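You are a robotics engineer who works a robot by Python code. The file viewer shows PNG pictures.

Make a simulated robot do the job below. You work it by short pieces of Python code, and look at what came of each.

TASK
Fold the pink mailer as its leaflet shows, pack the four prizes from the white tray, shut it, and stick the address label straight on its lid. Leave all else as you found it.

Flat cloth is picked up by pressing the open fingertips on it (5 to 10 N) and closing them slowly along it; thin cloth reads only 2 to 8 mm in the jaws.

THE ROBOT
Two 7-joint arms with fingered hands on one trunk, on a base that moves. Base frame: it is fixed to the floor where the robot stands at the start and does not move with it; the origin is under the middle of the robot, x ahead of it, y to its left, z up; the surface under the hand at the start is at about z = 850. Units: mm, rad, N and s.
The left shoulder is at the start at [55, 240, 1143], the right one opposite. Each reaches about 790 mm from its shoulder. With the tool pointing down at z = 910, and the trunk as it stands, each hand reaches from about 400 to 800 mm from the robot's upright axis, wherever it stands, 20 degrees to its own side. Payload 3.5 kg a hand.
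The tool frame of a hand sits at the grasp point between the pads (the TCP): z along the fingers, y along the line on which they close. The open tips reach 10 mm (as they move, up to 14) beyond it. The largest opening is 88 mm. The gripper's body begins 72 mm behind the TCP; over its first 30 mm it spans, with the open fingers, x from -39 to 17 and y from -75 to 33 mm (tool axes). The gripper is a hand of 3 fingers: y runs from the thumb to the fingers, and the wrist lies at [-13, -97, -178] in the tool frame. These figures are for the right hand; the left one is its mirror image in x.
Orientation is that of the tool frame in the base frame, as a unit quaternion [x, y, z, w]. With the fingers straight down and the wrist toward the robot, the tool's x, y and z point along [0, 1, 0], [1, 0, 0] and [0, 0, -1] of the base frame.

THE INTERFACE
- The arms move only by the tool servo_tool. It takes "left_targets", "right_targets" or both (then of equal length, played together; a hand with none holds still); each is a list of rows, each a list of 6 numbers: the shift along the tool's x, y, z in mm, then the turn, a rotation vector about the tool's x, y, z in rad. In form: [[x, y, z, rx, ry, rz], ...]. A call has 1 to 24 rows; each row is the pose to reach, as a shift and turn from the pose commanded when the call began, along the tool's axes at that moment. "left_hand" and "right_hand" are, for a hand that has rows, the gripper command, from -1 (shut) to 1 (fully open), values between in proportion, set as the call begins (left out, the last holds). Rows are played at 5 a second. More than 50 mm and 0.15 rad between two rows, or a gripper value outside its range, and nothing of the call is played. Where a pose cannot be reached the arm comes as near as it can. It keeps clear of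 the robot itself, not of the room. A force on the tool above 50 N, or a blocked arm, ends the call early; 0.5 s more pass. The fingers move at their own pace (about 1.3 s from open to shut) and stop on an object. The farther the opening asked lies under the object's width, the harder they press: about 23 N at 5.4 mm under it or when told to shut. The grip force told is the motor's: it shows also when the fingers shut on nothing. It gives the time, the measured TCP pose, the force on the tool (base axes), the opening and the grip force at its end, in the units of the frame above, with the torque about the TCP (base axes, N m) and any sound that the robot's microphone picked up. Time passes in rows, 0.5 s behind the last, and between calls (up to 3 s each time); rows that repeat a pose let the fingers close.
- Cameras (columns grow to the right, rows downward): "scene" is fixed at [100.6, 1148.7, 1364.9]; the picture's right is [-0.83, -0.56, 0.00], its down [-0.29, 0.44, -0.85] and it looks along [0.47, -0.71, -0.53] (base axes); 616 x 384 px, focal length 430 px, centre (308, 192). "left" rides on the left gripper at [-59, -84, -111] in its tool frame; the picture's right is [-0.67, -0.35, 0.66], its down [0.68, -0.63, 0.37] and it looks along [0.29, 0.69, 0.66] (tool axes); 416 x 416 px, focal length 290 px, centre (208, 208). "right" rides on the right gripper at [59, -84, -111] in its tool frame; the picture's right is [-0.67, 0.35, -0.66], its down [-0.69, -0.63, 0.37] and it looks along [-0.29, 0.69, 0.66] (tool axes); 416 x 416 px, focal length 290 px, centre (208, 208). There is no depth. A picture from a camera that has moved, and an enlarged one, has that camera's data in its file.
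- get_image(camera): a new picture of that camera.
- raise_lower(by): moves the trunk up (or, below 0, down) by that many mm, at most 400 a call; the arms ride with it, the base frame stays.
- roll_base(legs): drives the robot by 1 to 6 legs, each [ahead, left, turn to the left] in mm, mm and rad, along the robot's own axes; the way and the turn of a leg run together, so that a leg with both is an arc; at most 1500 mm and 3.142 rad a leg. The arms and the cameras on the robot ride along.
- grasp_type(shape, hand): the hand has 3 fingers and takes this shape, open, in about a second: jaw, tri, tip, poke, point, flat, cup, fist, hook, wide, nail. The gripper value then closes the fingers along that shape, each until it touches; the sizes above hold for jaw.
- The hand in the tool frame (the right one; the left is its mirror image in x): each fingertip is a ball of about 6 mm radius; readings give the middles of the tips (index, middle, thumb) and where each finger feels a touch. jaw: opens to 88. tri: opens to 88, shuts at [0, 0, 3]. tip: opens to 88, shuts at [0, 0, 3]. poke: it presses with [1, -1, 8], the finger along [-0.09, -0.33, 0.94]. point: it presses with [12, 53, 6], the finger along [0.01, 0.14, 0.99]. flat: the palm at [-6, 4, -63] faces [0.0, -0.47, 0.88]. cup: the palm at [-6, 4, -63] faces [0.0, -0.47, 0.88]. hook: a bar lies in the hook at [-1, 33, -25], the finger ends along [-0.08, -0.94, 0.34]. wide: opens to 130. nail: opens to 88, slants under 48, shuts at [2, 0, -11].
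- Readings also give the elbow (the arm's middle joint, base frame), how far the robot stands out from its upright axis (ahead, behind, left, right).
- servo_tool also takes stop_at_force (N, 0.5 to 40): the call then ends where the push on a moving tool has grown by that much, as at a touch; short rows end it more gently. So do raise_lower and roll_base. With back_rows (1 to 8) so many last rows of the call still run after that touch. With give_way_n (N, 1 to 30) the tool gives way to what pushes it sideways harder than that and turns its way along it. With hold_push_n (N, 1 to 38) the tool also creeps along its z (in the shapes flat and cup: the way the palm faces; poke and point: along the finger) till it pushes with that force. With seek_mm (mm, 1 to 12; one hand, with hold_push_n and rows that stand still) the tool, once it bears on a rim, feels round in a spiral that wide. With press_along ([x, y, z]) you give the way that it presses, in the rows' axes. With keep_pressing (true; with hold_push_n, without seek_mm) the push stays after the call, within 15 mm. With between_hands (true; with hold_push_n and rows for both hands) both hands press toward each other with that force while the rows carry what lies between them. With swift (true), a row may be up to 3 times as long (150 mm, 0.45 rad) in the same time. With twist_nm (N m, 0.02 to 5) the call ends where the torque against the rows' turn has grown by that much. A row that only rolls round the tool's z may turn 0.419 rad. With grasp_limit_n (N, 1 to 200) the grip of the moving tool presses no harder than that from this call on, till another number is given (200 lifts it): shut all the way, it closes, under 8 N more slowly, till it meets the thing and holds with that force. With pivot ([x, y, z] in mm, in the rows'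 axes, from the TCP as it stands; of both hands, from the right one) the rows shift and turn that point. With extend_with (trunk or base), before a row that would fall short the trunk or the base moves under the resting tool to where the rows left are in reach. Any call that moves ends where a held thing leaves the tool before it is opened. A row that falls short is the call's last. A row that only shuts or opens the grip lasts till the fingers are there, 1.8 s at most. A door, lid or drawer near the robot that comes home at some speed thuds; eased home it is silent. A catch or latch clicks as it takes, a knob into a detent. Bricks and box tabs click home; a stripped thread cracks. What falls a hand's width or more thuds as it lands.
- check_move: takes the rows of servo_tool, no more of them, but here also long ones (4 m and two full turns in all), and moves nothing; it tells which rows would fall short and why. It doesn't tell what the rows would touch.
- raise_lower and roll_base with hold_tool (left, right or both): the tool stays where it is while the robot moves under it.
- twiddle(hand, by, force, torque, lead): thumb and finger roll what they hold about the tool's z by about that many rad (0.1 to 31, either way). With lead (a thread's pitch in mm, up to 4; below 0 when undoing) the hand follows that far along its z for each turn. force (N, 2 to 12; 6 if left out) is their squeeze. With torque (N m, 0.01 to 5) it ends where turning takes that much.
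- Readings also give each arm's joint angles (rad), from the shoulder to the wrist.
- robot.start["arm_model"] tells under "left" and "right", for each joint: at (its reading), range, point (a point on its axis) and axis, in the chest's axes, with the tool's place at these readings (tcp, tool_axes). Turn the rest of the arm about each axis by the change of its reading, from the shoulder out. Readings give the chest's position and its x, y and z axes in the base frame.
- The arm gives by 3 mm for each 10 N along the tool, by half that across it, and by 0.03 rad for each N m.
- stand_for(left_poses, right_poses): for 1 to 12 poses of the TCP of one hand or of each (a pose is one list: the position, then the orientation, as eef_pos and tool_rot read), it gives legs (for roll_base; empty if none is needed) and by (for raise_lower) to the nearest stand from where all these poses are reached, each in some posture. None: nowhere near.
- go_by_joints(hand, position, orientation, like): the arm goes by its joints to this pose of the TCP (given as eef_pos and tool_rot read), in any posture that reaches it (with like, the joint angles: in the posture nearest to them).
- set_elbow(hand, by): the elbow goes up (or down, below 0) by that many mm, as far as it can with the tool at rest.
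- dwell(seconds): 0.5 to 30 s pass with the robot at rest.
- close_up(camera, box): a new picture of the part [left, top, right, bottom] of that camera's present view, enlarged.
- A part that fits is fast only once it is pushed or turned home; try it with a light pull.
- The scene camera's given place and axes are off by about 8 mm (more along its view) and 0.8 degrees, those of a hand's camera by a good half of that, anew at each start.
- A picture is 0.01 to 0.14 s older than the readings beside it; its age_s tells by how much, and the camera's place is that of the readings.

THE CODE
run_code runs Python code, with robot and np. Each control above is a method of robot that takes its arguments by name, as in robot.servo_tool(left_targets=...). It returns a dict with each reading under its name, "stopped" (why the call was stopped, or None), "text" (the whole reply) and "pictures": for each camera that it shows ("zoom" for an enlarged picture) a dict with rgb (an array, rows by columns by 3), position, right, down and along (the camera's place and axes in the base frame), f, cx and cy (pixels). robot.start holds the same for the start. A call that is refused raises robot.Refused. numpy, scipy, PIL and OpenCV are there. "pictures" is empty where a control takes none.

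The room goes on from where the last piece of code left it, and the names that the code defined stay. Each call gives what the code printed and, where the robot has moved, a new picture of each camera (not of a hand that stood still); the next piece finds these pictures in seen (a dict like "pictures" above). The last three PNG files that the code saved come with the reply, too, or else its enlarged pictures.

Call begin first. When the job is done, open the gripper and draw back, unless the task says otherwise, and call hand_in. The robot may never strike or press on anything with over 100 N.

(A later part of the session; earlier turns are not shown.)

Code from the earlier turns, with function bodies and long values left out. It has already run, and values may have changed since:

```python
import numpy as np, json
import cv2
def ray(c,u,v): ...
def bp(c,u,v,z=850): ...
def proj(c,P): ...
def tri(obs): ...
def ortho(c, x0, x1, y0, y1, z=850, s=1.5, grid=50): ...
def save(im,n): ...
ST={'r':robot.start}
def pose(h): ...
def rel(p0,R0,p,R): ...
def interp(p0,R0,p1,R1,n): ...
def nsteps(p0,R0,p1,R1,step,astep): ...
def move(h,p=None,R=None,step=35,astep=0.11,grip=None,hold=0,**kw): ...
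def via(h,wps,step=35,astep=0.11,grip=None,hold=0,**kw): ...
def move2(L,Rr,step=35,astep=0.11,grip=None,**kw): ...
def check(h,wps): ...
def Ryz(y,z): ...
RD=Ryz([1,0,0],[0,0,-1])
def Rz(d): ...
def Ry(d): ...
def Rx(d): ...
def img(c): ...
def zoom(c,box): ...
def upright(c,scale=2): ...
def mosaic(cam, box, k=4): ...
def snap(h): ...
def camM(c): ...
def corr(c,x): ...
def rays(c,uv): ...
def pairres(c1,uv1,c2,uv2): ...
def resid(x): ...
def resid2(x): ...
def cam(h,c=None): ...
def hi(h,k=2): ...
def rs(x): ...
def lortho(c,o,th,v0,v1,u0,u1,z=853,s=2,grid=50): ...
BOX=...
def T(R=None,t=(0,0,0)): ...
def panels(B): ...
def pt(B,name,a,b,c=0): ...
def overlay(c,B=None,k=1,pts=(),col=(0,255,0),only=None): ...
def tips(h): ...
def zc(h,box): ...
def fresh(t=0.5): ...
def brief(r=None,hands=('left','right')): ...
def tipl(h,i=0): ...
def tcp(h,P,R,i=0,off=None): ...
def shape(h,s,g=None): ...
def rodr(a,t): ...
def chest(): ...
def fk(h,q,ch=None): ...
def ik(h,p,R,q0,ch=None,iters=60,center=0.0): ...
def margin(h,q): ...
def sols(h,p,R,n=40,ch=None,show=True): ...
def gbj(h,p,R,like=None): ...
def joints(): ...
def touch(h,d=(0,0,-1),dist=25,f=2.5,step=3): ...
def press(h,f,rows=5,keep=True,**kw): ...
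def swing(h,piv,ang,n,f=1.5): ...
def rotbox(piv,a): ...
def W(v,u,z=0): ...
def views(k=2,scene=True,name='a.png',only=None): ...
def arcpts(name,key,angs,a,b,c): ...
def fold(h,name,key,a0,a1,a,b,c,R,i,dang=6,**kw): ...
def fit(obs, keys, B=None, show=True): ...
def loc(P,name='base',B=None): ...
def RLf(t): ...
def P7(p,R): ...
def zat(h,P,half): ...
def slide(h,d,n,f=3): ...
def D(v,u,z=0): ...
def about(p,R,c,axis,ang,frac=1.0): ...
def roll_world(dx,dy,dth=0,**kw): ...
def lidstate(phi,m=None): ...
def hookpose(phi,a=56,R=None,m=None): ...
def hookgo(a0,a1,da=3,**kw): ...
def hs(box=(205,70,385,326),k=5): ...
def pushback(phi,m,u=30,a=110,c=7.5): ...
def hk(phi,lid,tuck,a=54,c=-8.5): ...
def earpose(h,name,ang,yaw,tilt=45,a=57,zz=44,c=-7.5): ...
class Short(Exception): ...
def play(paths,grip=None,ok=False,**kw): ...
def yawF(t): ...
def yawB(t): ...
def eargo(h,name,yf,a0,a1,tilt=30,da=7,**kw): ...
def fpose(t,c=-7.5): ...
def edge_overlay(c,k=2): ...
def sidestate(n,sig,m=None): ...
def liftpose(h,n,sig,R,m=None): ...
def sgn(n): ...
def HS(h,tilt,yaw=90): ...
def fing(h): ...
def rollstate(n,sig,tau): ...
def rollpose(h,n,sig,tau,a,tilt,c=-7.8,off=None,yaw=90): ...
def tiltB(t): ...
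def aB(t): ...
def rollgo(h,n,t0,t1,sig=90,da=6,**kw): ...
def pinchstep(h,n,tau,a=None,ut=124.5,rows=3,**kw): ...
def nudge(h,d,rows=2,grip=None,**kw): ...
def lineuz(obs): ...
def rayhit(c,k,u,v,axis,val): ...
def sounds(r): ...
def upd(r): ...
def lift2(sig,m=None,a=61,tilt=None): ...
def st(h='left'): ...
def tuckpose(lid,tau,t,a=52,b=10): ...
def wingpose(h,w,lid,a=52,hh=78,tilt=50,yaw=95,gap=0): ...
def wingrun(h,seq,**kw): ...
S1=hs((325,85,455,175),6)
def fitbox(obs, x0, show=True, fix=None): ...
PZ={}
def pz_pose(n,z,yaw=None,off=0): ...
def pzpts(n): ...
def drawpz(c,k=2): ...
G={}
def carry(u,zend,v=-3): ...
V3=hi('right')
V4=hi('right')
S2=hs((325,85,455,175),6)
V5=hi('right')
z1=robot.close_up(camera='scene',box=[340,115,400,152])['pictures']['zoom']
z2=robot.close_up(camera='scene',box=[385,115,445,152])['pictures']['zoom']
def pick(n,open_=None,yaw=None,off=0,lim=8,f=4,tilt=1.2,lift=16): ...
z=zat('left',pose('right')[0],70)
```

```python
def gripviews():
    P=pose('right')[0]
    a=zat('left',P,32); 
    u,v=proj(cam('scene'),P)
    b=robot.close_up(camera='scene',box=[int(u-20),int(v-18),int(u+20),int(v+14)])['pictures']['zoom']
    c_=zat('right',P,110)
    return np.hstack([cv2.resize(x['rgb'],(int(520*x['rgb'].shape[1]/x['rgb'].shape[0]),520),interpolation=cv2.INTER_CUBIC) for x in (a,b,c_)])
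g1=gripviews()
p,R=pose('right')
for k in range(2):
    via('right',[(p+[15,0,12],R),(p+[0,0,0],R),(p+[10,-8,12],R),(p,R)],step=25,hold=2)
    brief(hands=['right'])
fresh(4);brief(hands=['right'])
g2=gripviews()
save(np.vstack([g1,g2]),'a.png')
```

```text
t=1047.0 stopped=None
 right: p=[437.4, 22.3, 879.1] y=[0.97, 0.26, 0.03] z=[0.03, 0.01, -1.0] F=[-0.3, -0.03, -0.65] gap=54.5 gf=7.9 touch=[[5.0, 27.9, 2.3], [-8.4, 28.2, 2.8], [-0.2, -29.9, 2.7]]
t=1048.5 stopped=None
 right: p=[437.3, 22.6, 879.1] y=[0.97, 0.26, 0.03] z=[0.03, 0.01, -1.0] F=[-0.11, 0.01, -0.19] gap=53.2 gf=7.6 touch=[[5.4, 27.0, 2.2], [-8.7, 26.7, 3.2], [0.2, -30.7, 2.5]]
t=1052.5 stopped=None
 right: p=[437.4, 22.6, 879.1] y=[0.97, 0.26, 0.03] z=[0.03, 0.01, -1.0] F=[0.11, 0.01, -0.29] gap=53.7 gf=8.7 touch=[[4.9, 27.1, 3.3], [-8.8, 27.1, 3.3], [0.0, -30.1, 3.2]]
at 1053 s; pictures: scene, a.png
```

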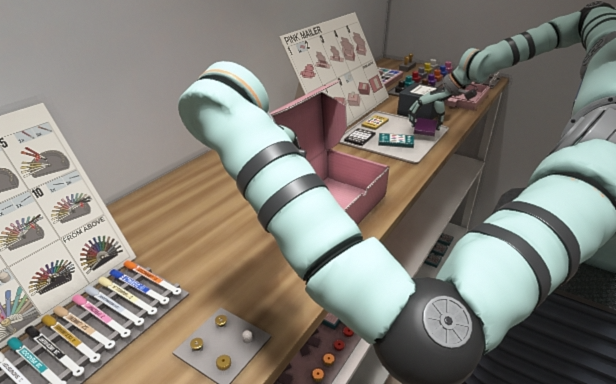

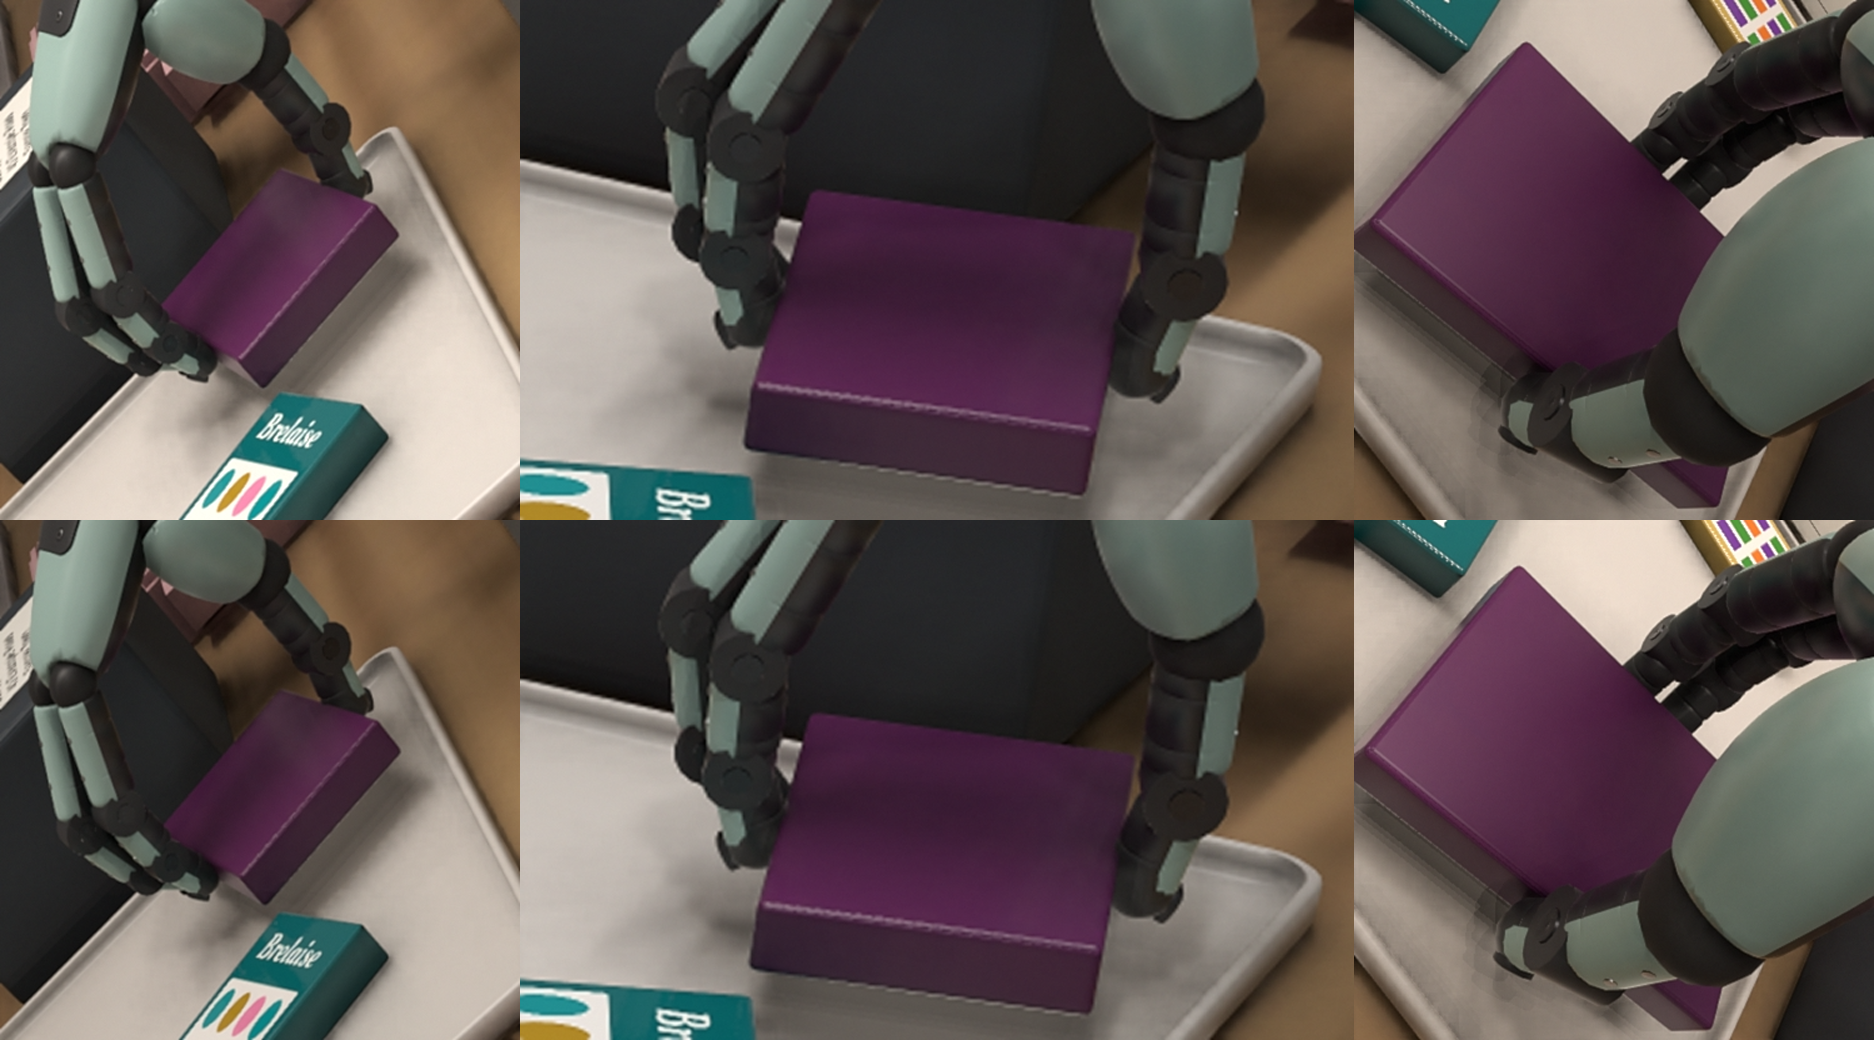

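```python
def carry(u,zend,v=-3,step=14,tilt=1.2):
    p,R=pose('right'); Rb=Rz(BOX['th'])*Ry(-tilt)*RD
    ui=float(np.clip(u,-35,35))
    via('right',[(np.array([p[0],p[1],895]),R),(np.array([max(480,p[0]-50),max(p[1],150),900]),Rb if abs((R*Rb.inv()).magnitude())<0.6 else R)],step=step,astep=0.06)
    via('right',[(W(10,-260,55),Rb),(W(-15,-215,100),Rb),(W(-42,-190,100),Rb),(W(-42,max(ui,-30),100),Rb),(W(-8,ui,98),Rb)],step=step,astep=0.06)
    via('right',[(W(v,ui,62),Rb),(W(v,u,zend),Rb)],step=10,stop_at_force=4)
    brief(hands=['right'])
carry(-48,22)
joints()
views(scene=True)
```

```text
t=1066.0 stopped=None
 right: p=[462.8, 448.2, 872.8] y=[1.0, -0.02, 0.02] z=[0.02, -0.01, -1.0] F=[0.0, 0.2, -0.9] gap=54.0 gf=8.0 touch=[[5.0, 27.7, 3.1], [-8.7, 26.7, 4.3], [1.1, -29.6, 3.1]]
left [0.52, 1.286, 0.108, 1.733, -1.707, 1.883, 1.703] elbow [146.4, 897.5, 1079.8]
right [1.353, 0.304, -1.244, 1.691, 1.225, -2.021, 2.257] elbow [342.3, 151.4, 1047.0]
at 1066 s; pictures: scene, right, a.png, b.png
```

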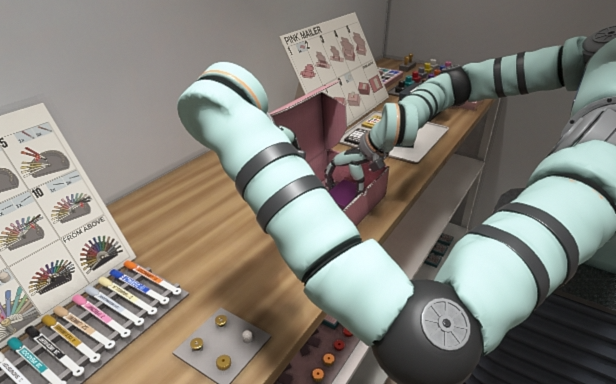

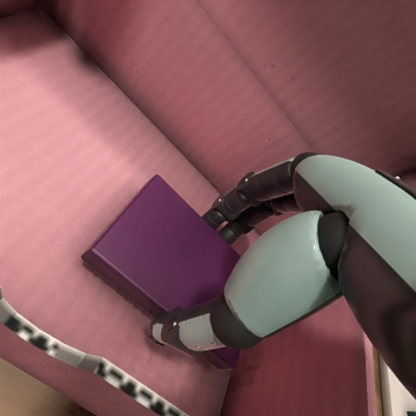

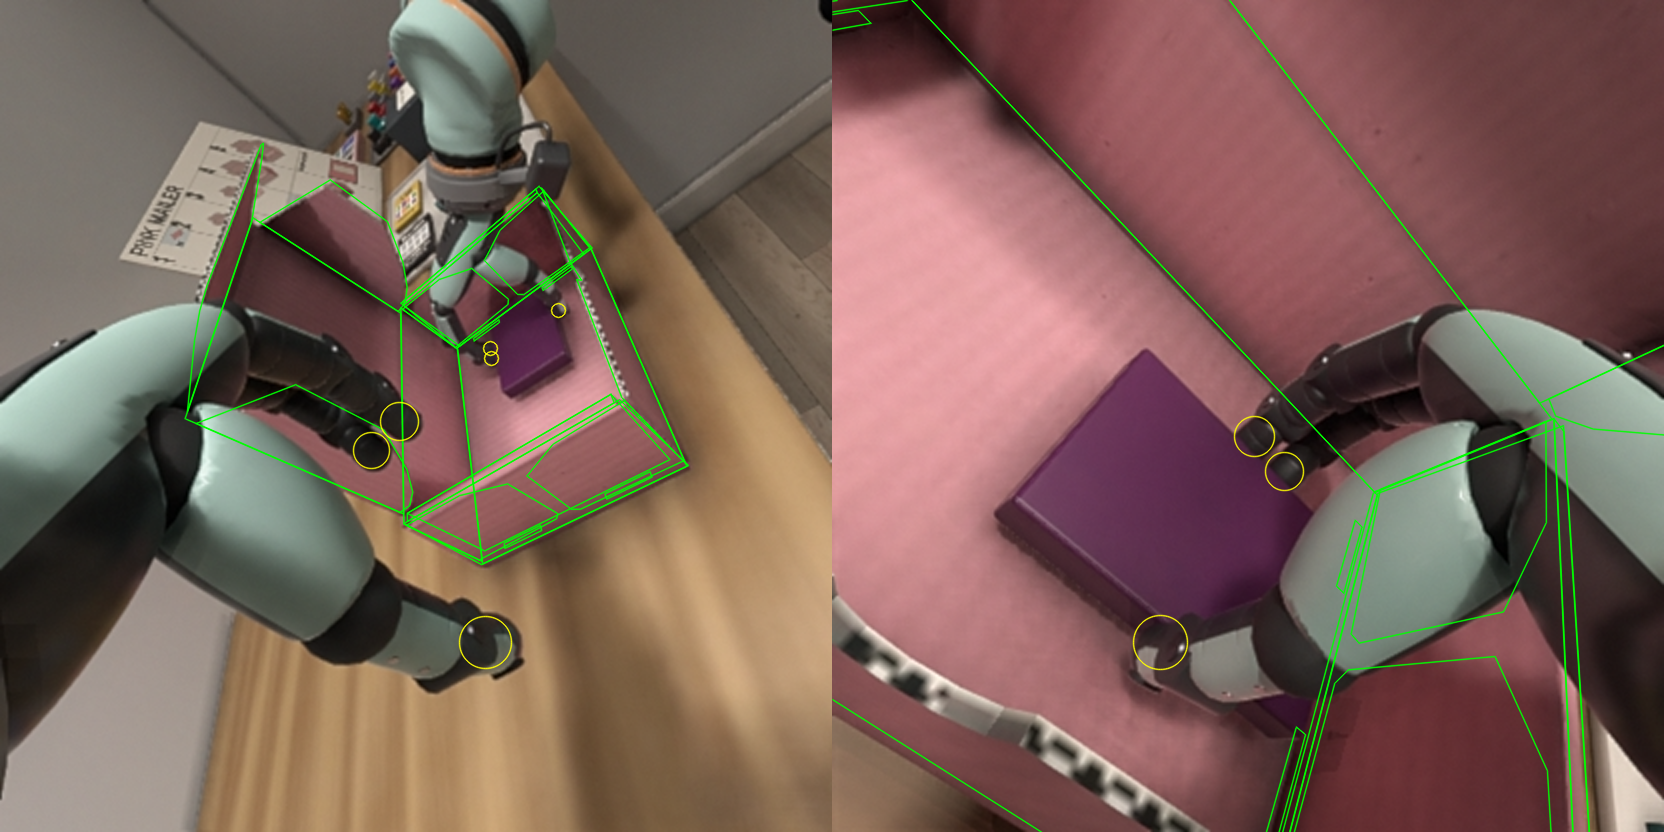

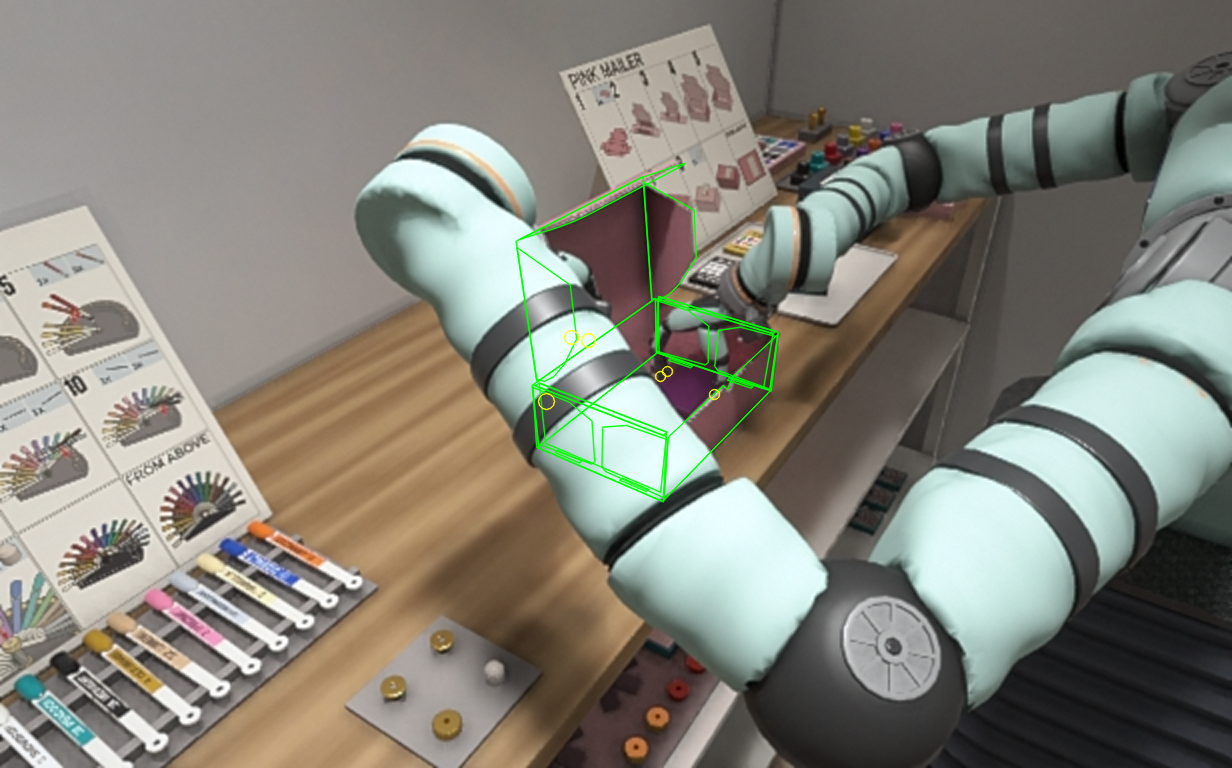

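```python
def setdown(u,zt,open_,v=-3):
    Rb=pose('right')[1]
    move('right',W(v,u,zt+5),Rb,step=4,stop_at_force=3,ok=True)
    move('right',W(v,u,zt-2),Rb,step=1.5,stop_at_force=2.0,ok=True,hold=1)
    brief(hands=['right']); print(np.round(loc(pose('right')[0]),1))
    p,R=pose('right')
    move('right',p+[0,0,0.7],R,grip=open_/44-1,hold=5)
    ui=float(np.clip(u,-35,35))
    via('right',[(p+[0,0,22],R),(W(v,ui,70),R),(W(-8,ui,98),R)],step=12)
def leave():
    R=pose('right')[1]
    via('right',[(W(-50,-30,105),R),(W(-50,-200,105),R)],step=30)
setdown(-46.5,11,66)
cr=cam('right'); a=overlay(cr,k=2)
leave()
q=PZ['teal']; pT,RT=pz_pose('teal',940,yaw=q[2]+90)
print(check('right',[(np.array([450,220,960.]),Rz(50)*RD),(pT,RT),(pT-[0,0,77],RT)]))
save(np.hstack([a,overlay(cam('left'),k=2)]),'a.png')
```

```text
STOP: stopped in row 4 (right hand): the force on the tool changed by as much as was asked; the commanded pose now lies on the row's line, as far along as the tool got
t=1068.4 stopped=stopped in row 4 (right hand): the force on the tool changed by as much as was asked; the commanded pose now lies on the row's line, as far along as the tool got
 right: p=[465.1, 453.0, 867.1] y=[1.0, -0.02, 0.02] z=[0.02, -0.01, -1.0] F=[0.6, 0.7, 0.7] gap=53.6 gf=8.1 touch=[[5.2, 28.8, 3.4], [-9.0, 27.9, 4.3], [0.0, -29.6, 2.5]]
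[ -2.  -45.3  15.1]
every row is in reach
right fingertips at the last pose, as now bent (base frame): [[457.0, 157.0, 858.0], [471.0, 163.0, 858.0], [494.0, 88.0, 859.0]]
at 1075 s; pictures: scene, right, a.png
```

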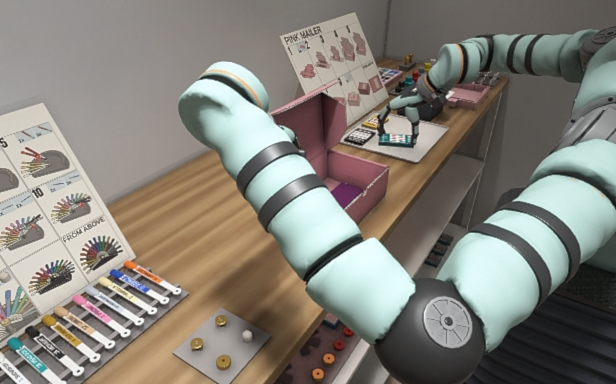

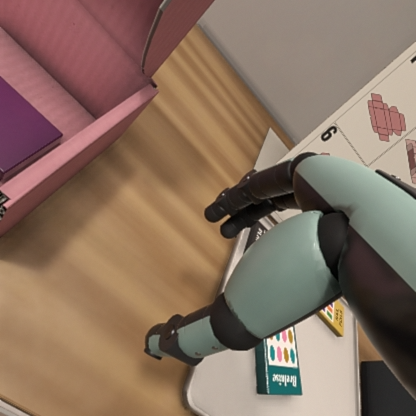

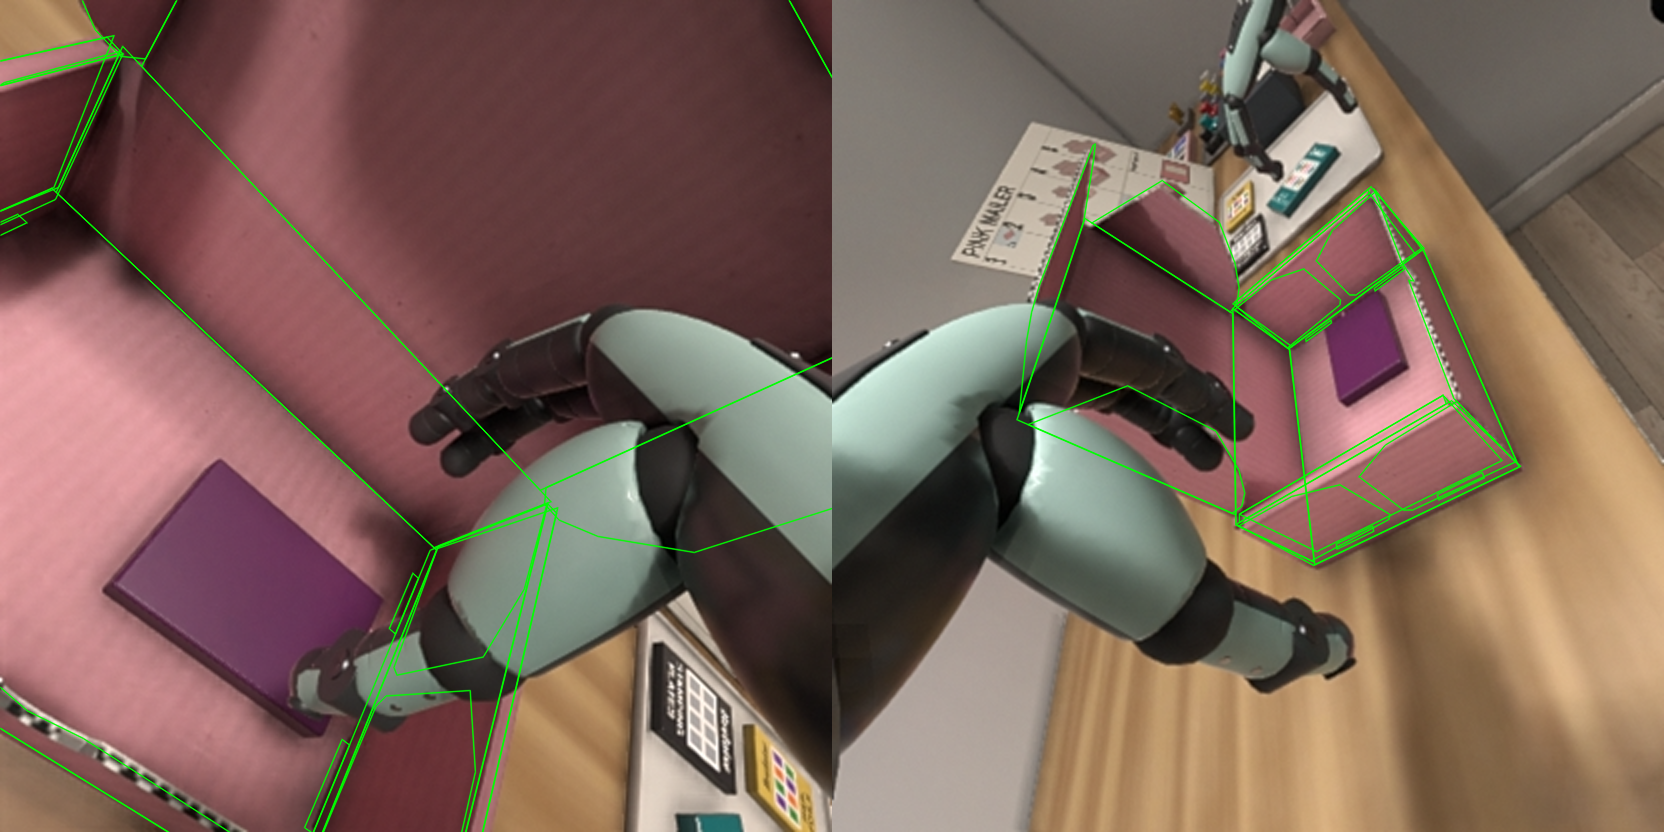

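```python
print([np.round(loc(bp(cr,u/2,v/2,864.8)),1) for u,v in [(220,460),(105,583),(383,600)]])
via('right',[(np.array([450,220,960.]),Rz(50)*RD),(pT,RT)])
G['teal']=pick('teal',open_=66,yaw=PZ['teal'][2]+90)
p,R=pose('right')
via('right',[(p+[15,0,12],R),(p+[0,0,0],R),(p+[10,-8,12],R),(p,R)],step=25,hold=2)
brief(hands=['right']);joints()
save(gripviews(),'a.png')
```

```text
[array([24.3, -2.3, 12.8]), array([-33.3,  -0.2,  12.8]), array([ 24.9, -90.9,  12.8])]
pre [ -0.7   0.2 -33.7] None 66.9
pressed [478.1 124.5 864. ] [None, None, [2.8, -45.2, 9.6]] [-0.13, -0.19, 2.28]
t=1085.7 stopped=None
 right: p=[477.1, 124.3, 864.4] y=[-0.42, 0.91, 0.02] z=[-0.01, 0.02, -1.0] F=[0.23, -0.85, 4.1] gap=51.8 gf=8.5 touch=[[4.4, 24.4, 4.2], [-9.3, 23.3, 3.3], [1.6, -36.3, 5.3]]
[[4.6, 27.1, 4.0], [-9.7, 27.8, 3.5], [-0.5, -36.9, 3.4]]
t=1087.2 stopped=None
 right: p=[476.5, 122.9, 877.6] y=[-0.42, 0.91, 0.03] z=[-0.01, 0.03, -1.0] F=[0.19, 0.26, -0.35] gap=51.8 gf=8.6 touch=[[5.0, 23.1, 3.5], [-8.5, 22.3, 3.6], [0.1, -32.4, 3.3]]
[[5.0, 27.8, 4.6], [-9.7, 27.8, 3.5], [-0.5, -36.9, 3.4]]
t=1088.6 stopped=None
 right: p=[476.5, 122.1, 879.5] y=[-0.42, 0.91, 0.03] z=[-0.01, 0.03, -1.0] F=[-0.35, 0.34, -0.93] gap=51.8 gf=7.5 touch=[[5.2, 24.0, 3.9], [-8.9, 23.2, 3.0], [0.4, -32.3, 2.9]]
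left [0.518, 1.286, 0.11, 1.73, -1.707, 1.883, 1.7] elbow [146.4, 897.5, 1079.8]
right [0.92, 0.935, -0.59, 1.361, 2.508, -2.044, -0.829] elbow [254.5, -58.8, 1034.2]
at 1089 s; pictures: scene, right, a.png
```

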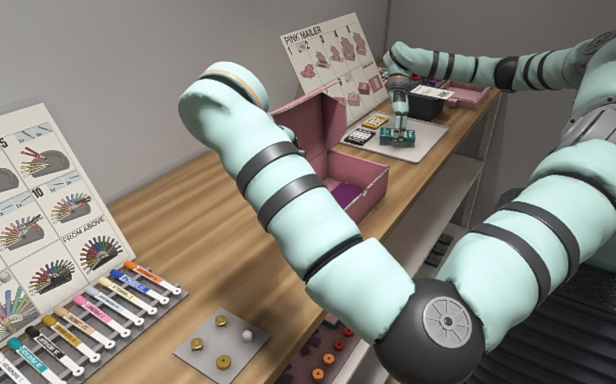

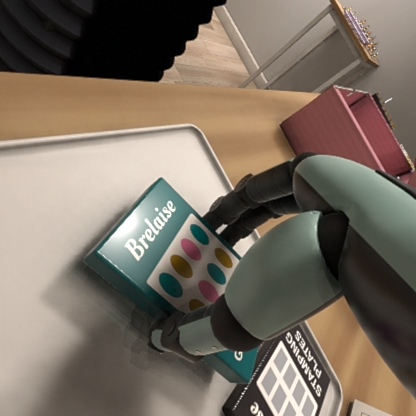

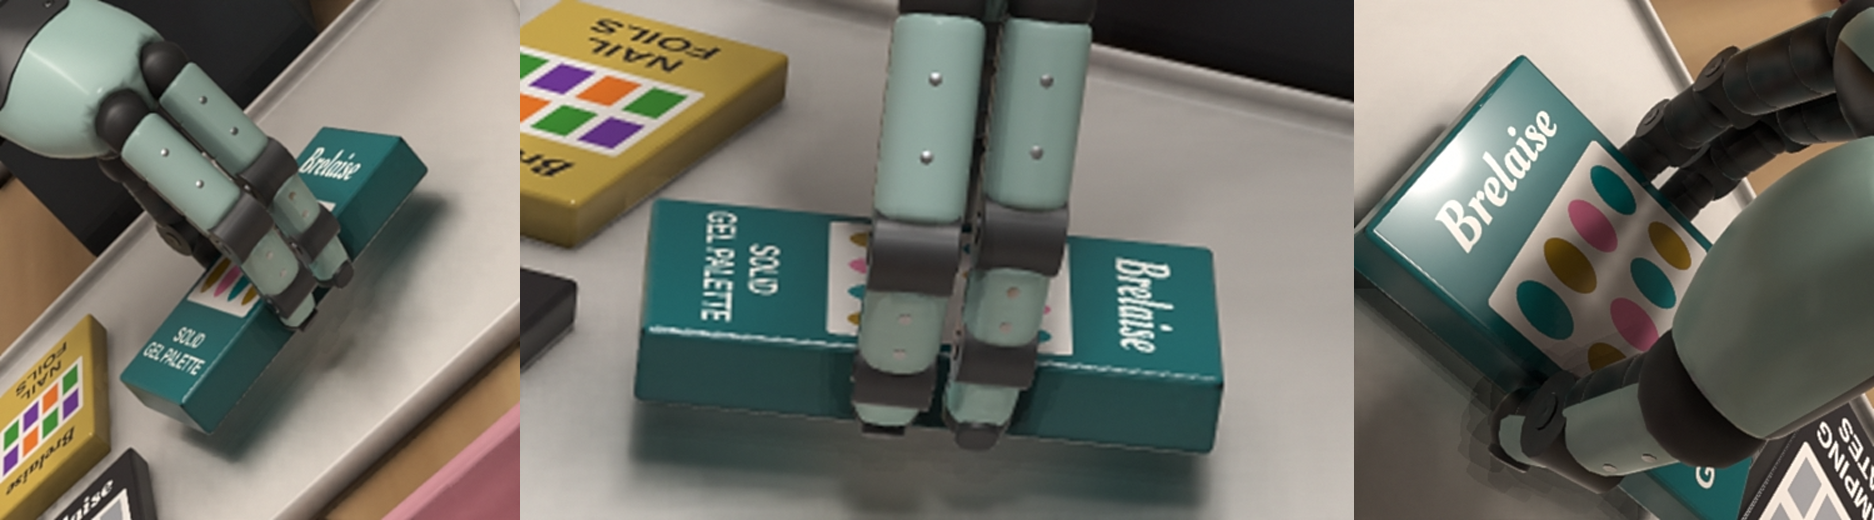

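```python
p,R=pose('right')
via('right',[(p+[0,0,22],R),(np.array([480,140,905.]),Rz(55)*Ry(-1.2)*RD),(np.array([480,160,900.]),Rz(0)*Ry(-1.2)*RD)],step=10,astep=0.06)
joints()
carry(50,31)
joints()
cr=cam('right')
save(np.hstack([overlay(cr,k=2),overlay(cam('left'),k=2)]),'a.png')
```

```text
left [0.52, 1.286, 0.108, 1.73, -1.707, 1.883, 1.7] elbow [146.4, 897.5, 1079.8]
right [0.766, 1.019, -0.637, 2.145, 1.183, -1.749, 1.578] elbow [219.2, -84.5, 1024.4]
t=1109.7 stopped=None
 right: p=[465.7, 549.7, 882.3] y=[1.0, -0.02, 0.02] z=[0.02, -0.0, -1.0] F=[0.1, 0.3, -0.2] gap=51.1 gf=8.0 touch=[[5.8, 24.4, 3.2], [-8.8, 24.1, 4.8], [-0.2, -32.2, 2.6]]
left [0.522, 1.286, 0.108, 1.733, -1.707, 1.883, 1.705] elbow [146.4, 897.5, 1079.8]
right [1.47, -0.016, -1.21, 1.285, 1.183, -1.948, 2.175] elbow [326.1, 250.0, 1061.5]
at 1110 s; pictures: scene, right, a.png
```

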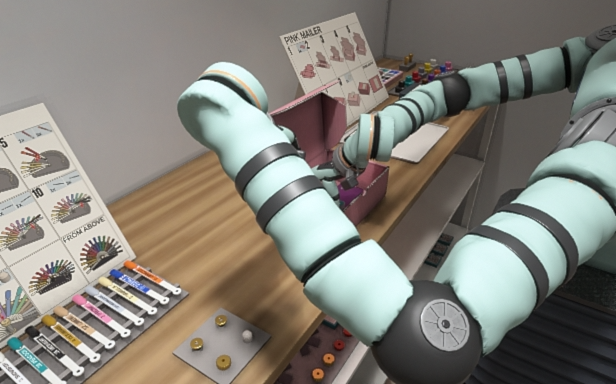

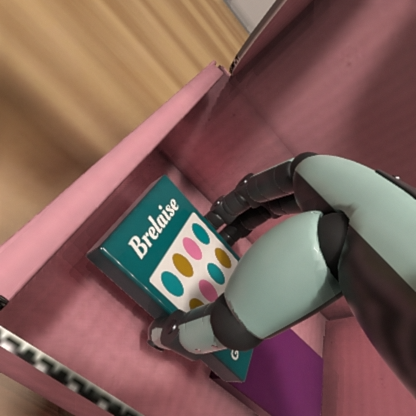

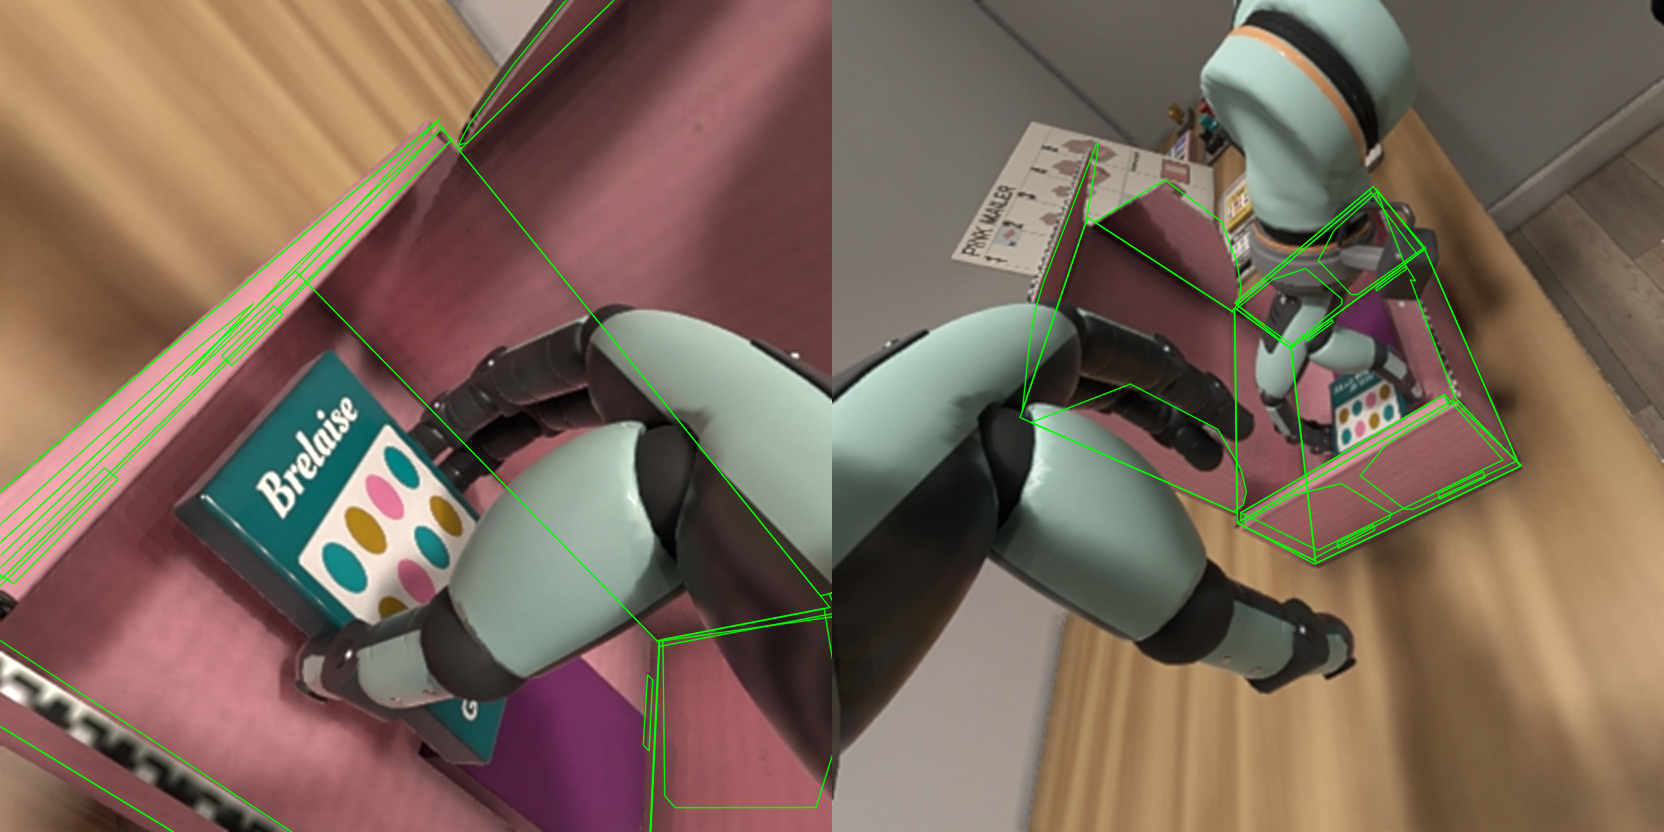

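```python
ztop=pose('right')[0][2]+1.8
C=[loc(bp(cr,u/2,v/2,ztop)) for u,v in [(330,350),(193,492),(492,755)]]
print(np.round(C,1), np.linalg.norm(C[0]-C[1]), np.linalg.norm(C[1]-C[2]), np.round(loc(pose('right')[0]),1))
print(np.round(loc(bp(cr,420/2,748/2,864.8)),1))
```

```text
[[ 24.9  92.2  32.1]
 [-31.2  95.4  32.1]
 [-34.4   1.7  32.1]] 56.14205611231206 93.74257494674504 [-3.1 51.4 30.3]
[-35.6   7.7  12.8]
at 1110 s; pictures: none, as the robot has not moved
```

```python
Rh=Rz(BOX['th']-1.5)*Ry(-1.2)*RD
move('right',W(-2,54,29),Rh,step=3,hold=1)
move('right',W(-2,54,14),Rh,step=3,stop_at_force=3.5,hold=1)
move('right',W(-2,49,13.5),Rh,step=2,hold=1)
brief(hands=['right'])
def setdown(u,zt,open_,v=-3,R=None):
    Rb=R if R is not None else pose('right')[1]
    move('right',W(v,u,zt),Rb,step=2,hold=2)
    brief(hands=['right']); print(np.round(loc(pose('right')[0]),1))
    move('right',W(v,u,zt),Rb,grip=open_/44-1,hold=5)
    ui=float(np.clip(u,-35,35))
    via('right',[(W(v,u,zt+22),Rb),(W(v,ui,70),Rb),(W(-8,ui,98),Rb)],step=12)
setdown(49,12,68,v=-2,R=Rh)
cr=cam('right'); a=overlay(cr,k=2)
leave()
save(np.hstack([a,overlay(cam('left'),k=2)]),'a.png')
```

```text
t=1113.1 stopped=None
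 right: p=[466.3, 545.1, 866.8] y=[1.0, -0.03, 0.02] z=[0.02, -0.0, -1.0] F=[-0.5, -0.2, -0.2] gap=51.1 gf=7.8 touch=[[5.0, 23.5, 3.7], [-8.7, 24.0, 4.0], [-0.1, -31.5, 3.3]]
t=1114.1 stopped=None
 right: p=[466.3, 547.9, 862.6] y=[1.0, -0.04, 0.02] z=[0.02, -0.0, -1.0] F=[0.07, -0.72, 1.98] gap=51.1 gf=8.0 touch=[[4.6, 23.6, 3.5], [-9.2, 23.5, 3.6], [-0.2, -33.1, 3.0]]
[-2.5 49.6 10.6]
at 1120 s; pictures: scene, right, a.png
```

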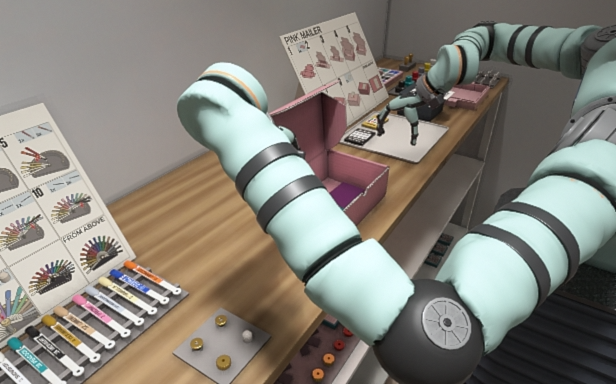

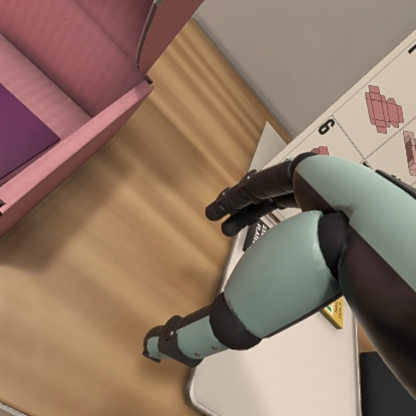

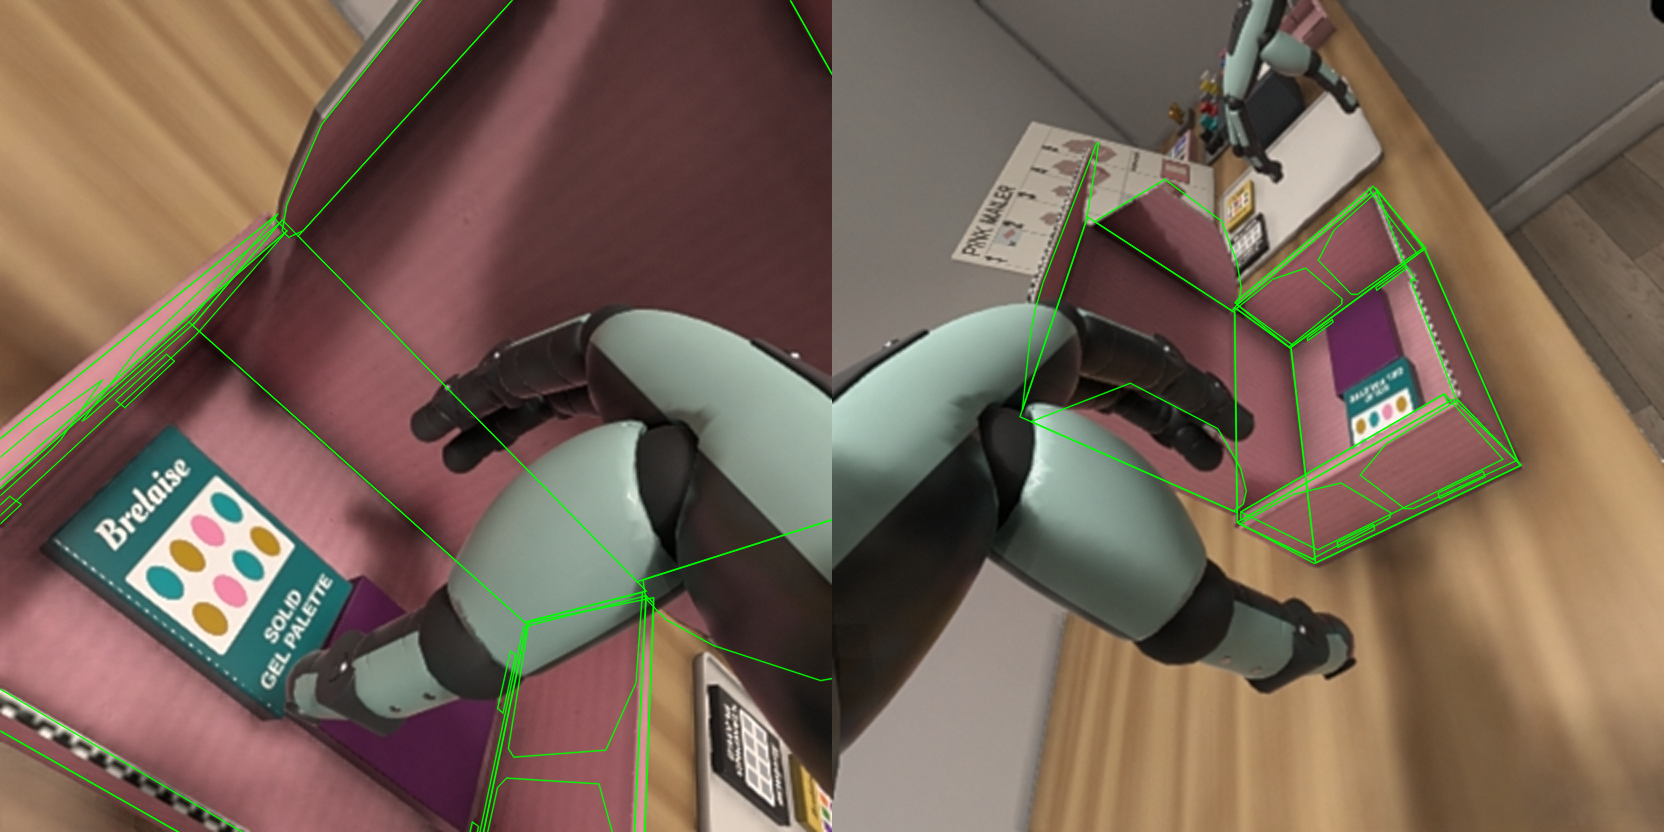

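```python
print([np.round(loc(bp(cr,u/2,v/2,865.5)),1) for u,v in [(172,425),(52,537),(350,580),(360,576)]])
move('right',np.array([470,250,935.]),Rz(32)*RD)
shape('right','nail',66/44-1)
ims=[]
def sideview():
    P=pose('right')[0]
    u,v=proj(cam('scene'),P)
    b=robot.close_up(camera='scene',box=[int(u-22),int(v-16),int(u+22),int(v+11)])['pictures']['zoom']
    return b['rgb']
for o in [66,56,50,46,42,30]:
    p,R=pose('right'); move('right',p,R,grip=o/44-1,hold=5)
    print(o,ST['r']['right_finger_gap'],ST['r']['right_fingertips'])
    ims.append(sideview())
save(np.vstack([np.hstack(ims[:3]),np.hstack(ims[3:])]),'a.png')
```

```text
[array([22.7, 90.9, 13.5]), array([-31. ,  93.7,  13.5]), array([19.6, -0.3, 13.5]), array([23.9, -3.6, 13.5])]
66 65.9 [[-0.2, 39.1, 0.4], [-7.0, -3.7, -39.2], [-0.4, -38.9, -1.6]]
56 56.3 [[-0.5, 33.5, -5.6], [-7.0, -3.8, -39.3], [-0.9, -34.3, -7.2]]
50 49.8 [[-0.5, 30.2, -10.4], [-7.0, -3.8, -39.3], [0.0, -32.2, -10.1]]
46 46.1 [[0.0, 29.3, -10.9], [-7.5, -2.2, -39.2], [0.2, -30.1, -11.3]]
42 41.5 [[0.9, 27.1, -11.1], [-7.1, -4.0, -39.8], [0.0, -26.5, -11.2]]
30 29.6 [[1.1, 21.3, -10.9], [-7.1, -4.0, -39.8], [1.1, -20.6, -12.5]]
at 1136 s; pictures: scene, right, a.png
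```

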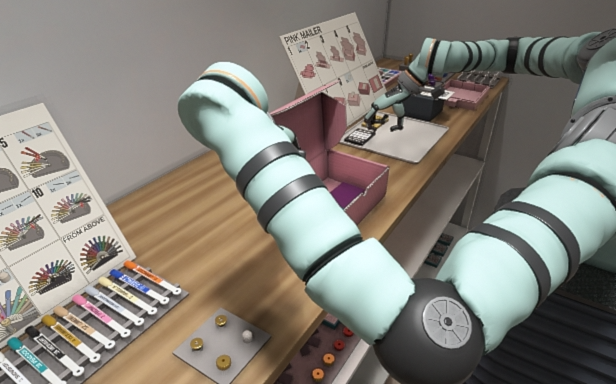

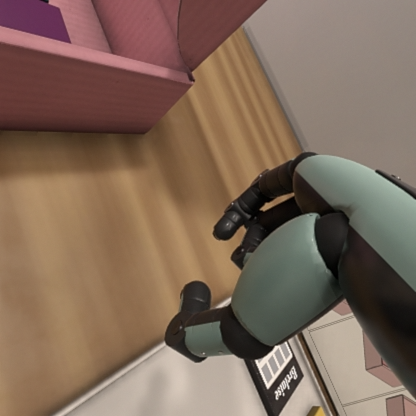

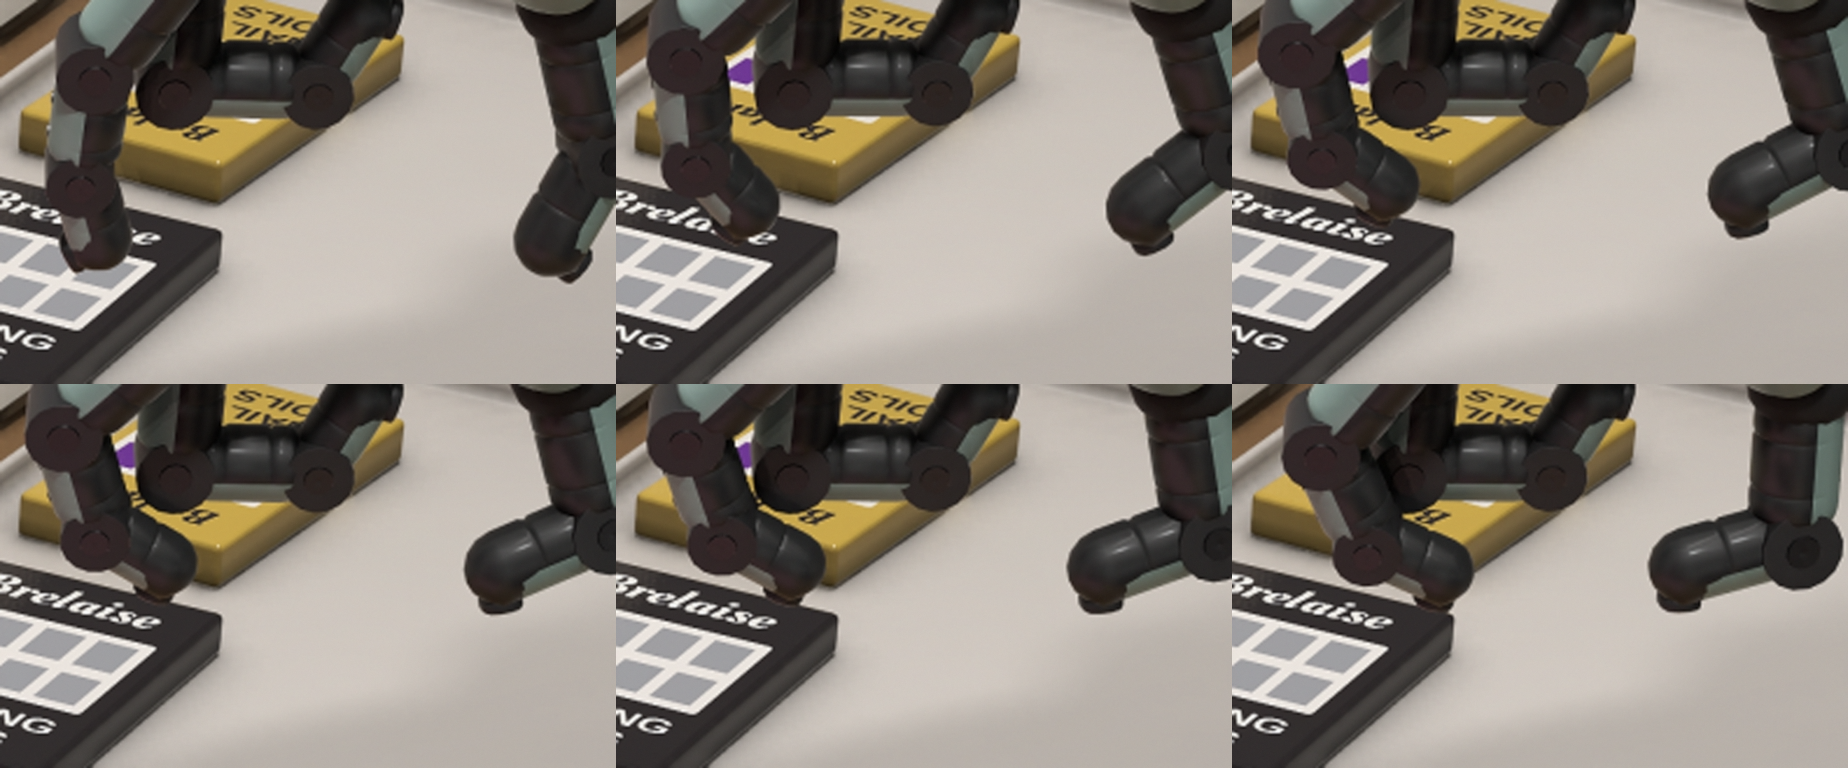

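```python
shape('right','jaw',60/44-1)
p,R=pz_pose('yellow',905,off=-3.5)
via('right',[(np.array([520,120,940.]),Rz(0)*RD),(p+[0,0,15],R),(p,R)],hold=2)
move('right',p+[0,0,-25],R,step=8,stop_at_force=4,hold=2)
print(np.round(pose('right')[0]-p,1),ST['r']['right_fingertips'])
move('right',p+[0,0,-39.5],R,step=4,stop_at_force=3.5,hold=2,ok=True)
brief(hands=['right'])
save(gripviews(),'a.png')
```

```text
[ -1.1   1.6 -25.2] [[5.1, 36.6, 2.4], [-8.5, 36.4, 3.0], [-0.5, -37.3, 2.6]]
t=1145.3 stopped=None
 right: p=[579.6, 37.0, 867.1] y=[1.0, -0.06, 0.0] z=[0.0, -0.0, -1.0] F=[-0.29, 0.46, -0.49] gap=59.9 gf=0.1 touch=None
at 1145 s; pictures: scene, right, a.png
```

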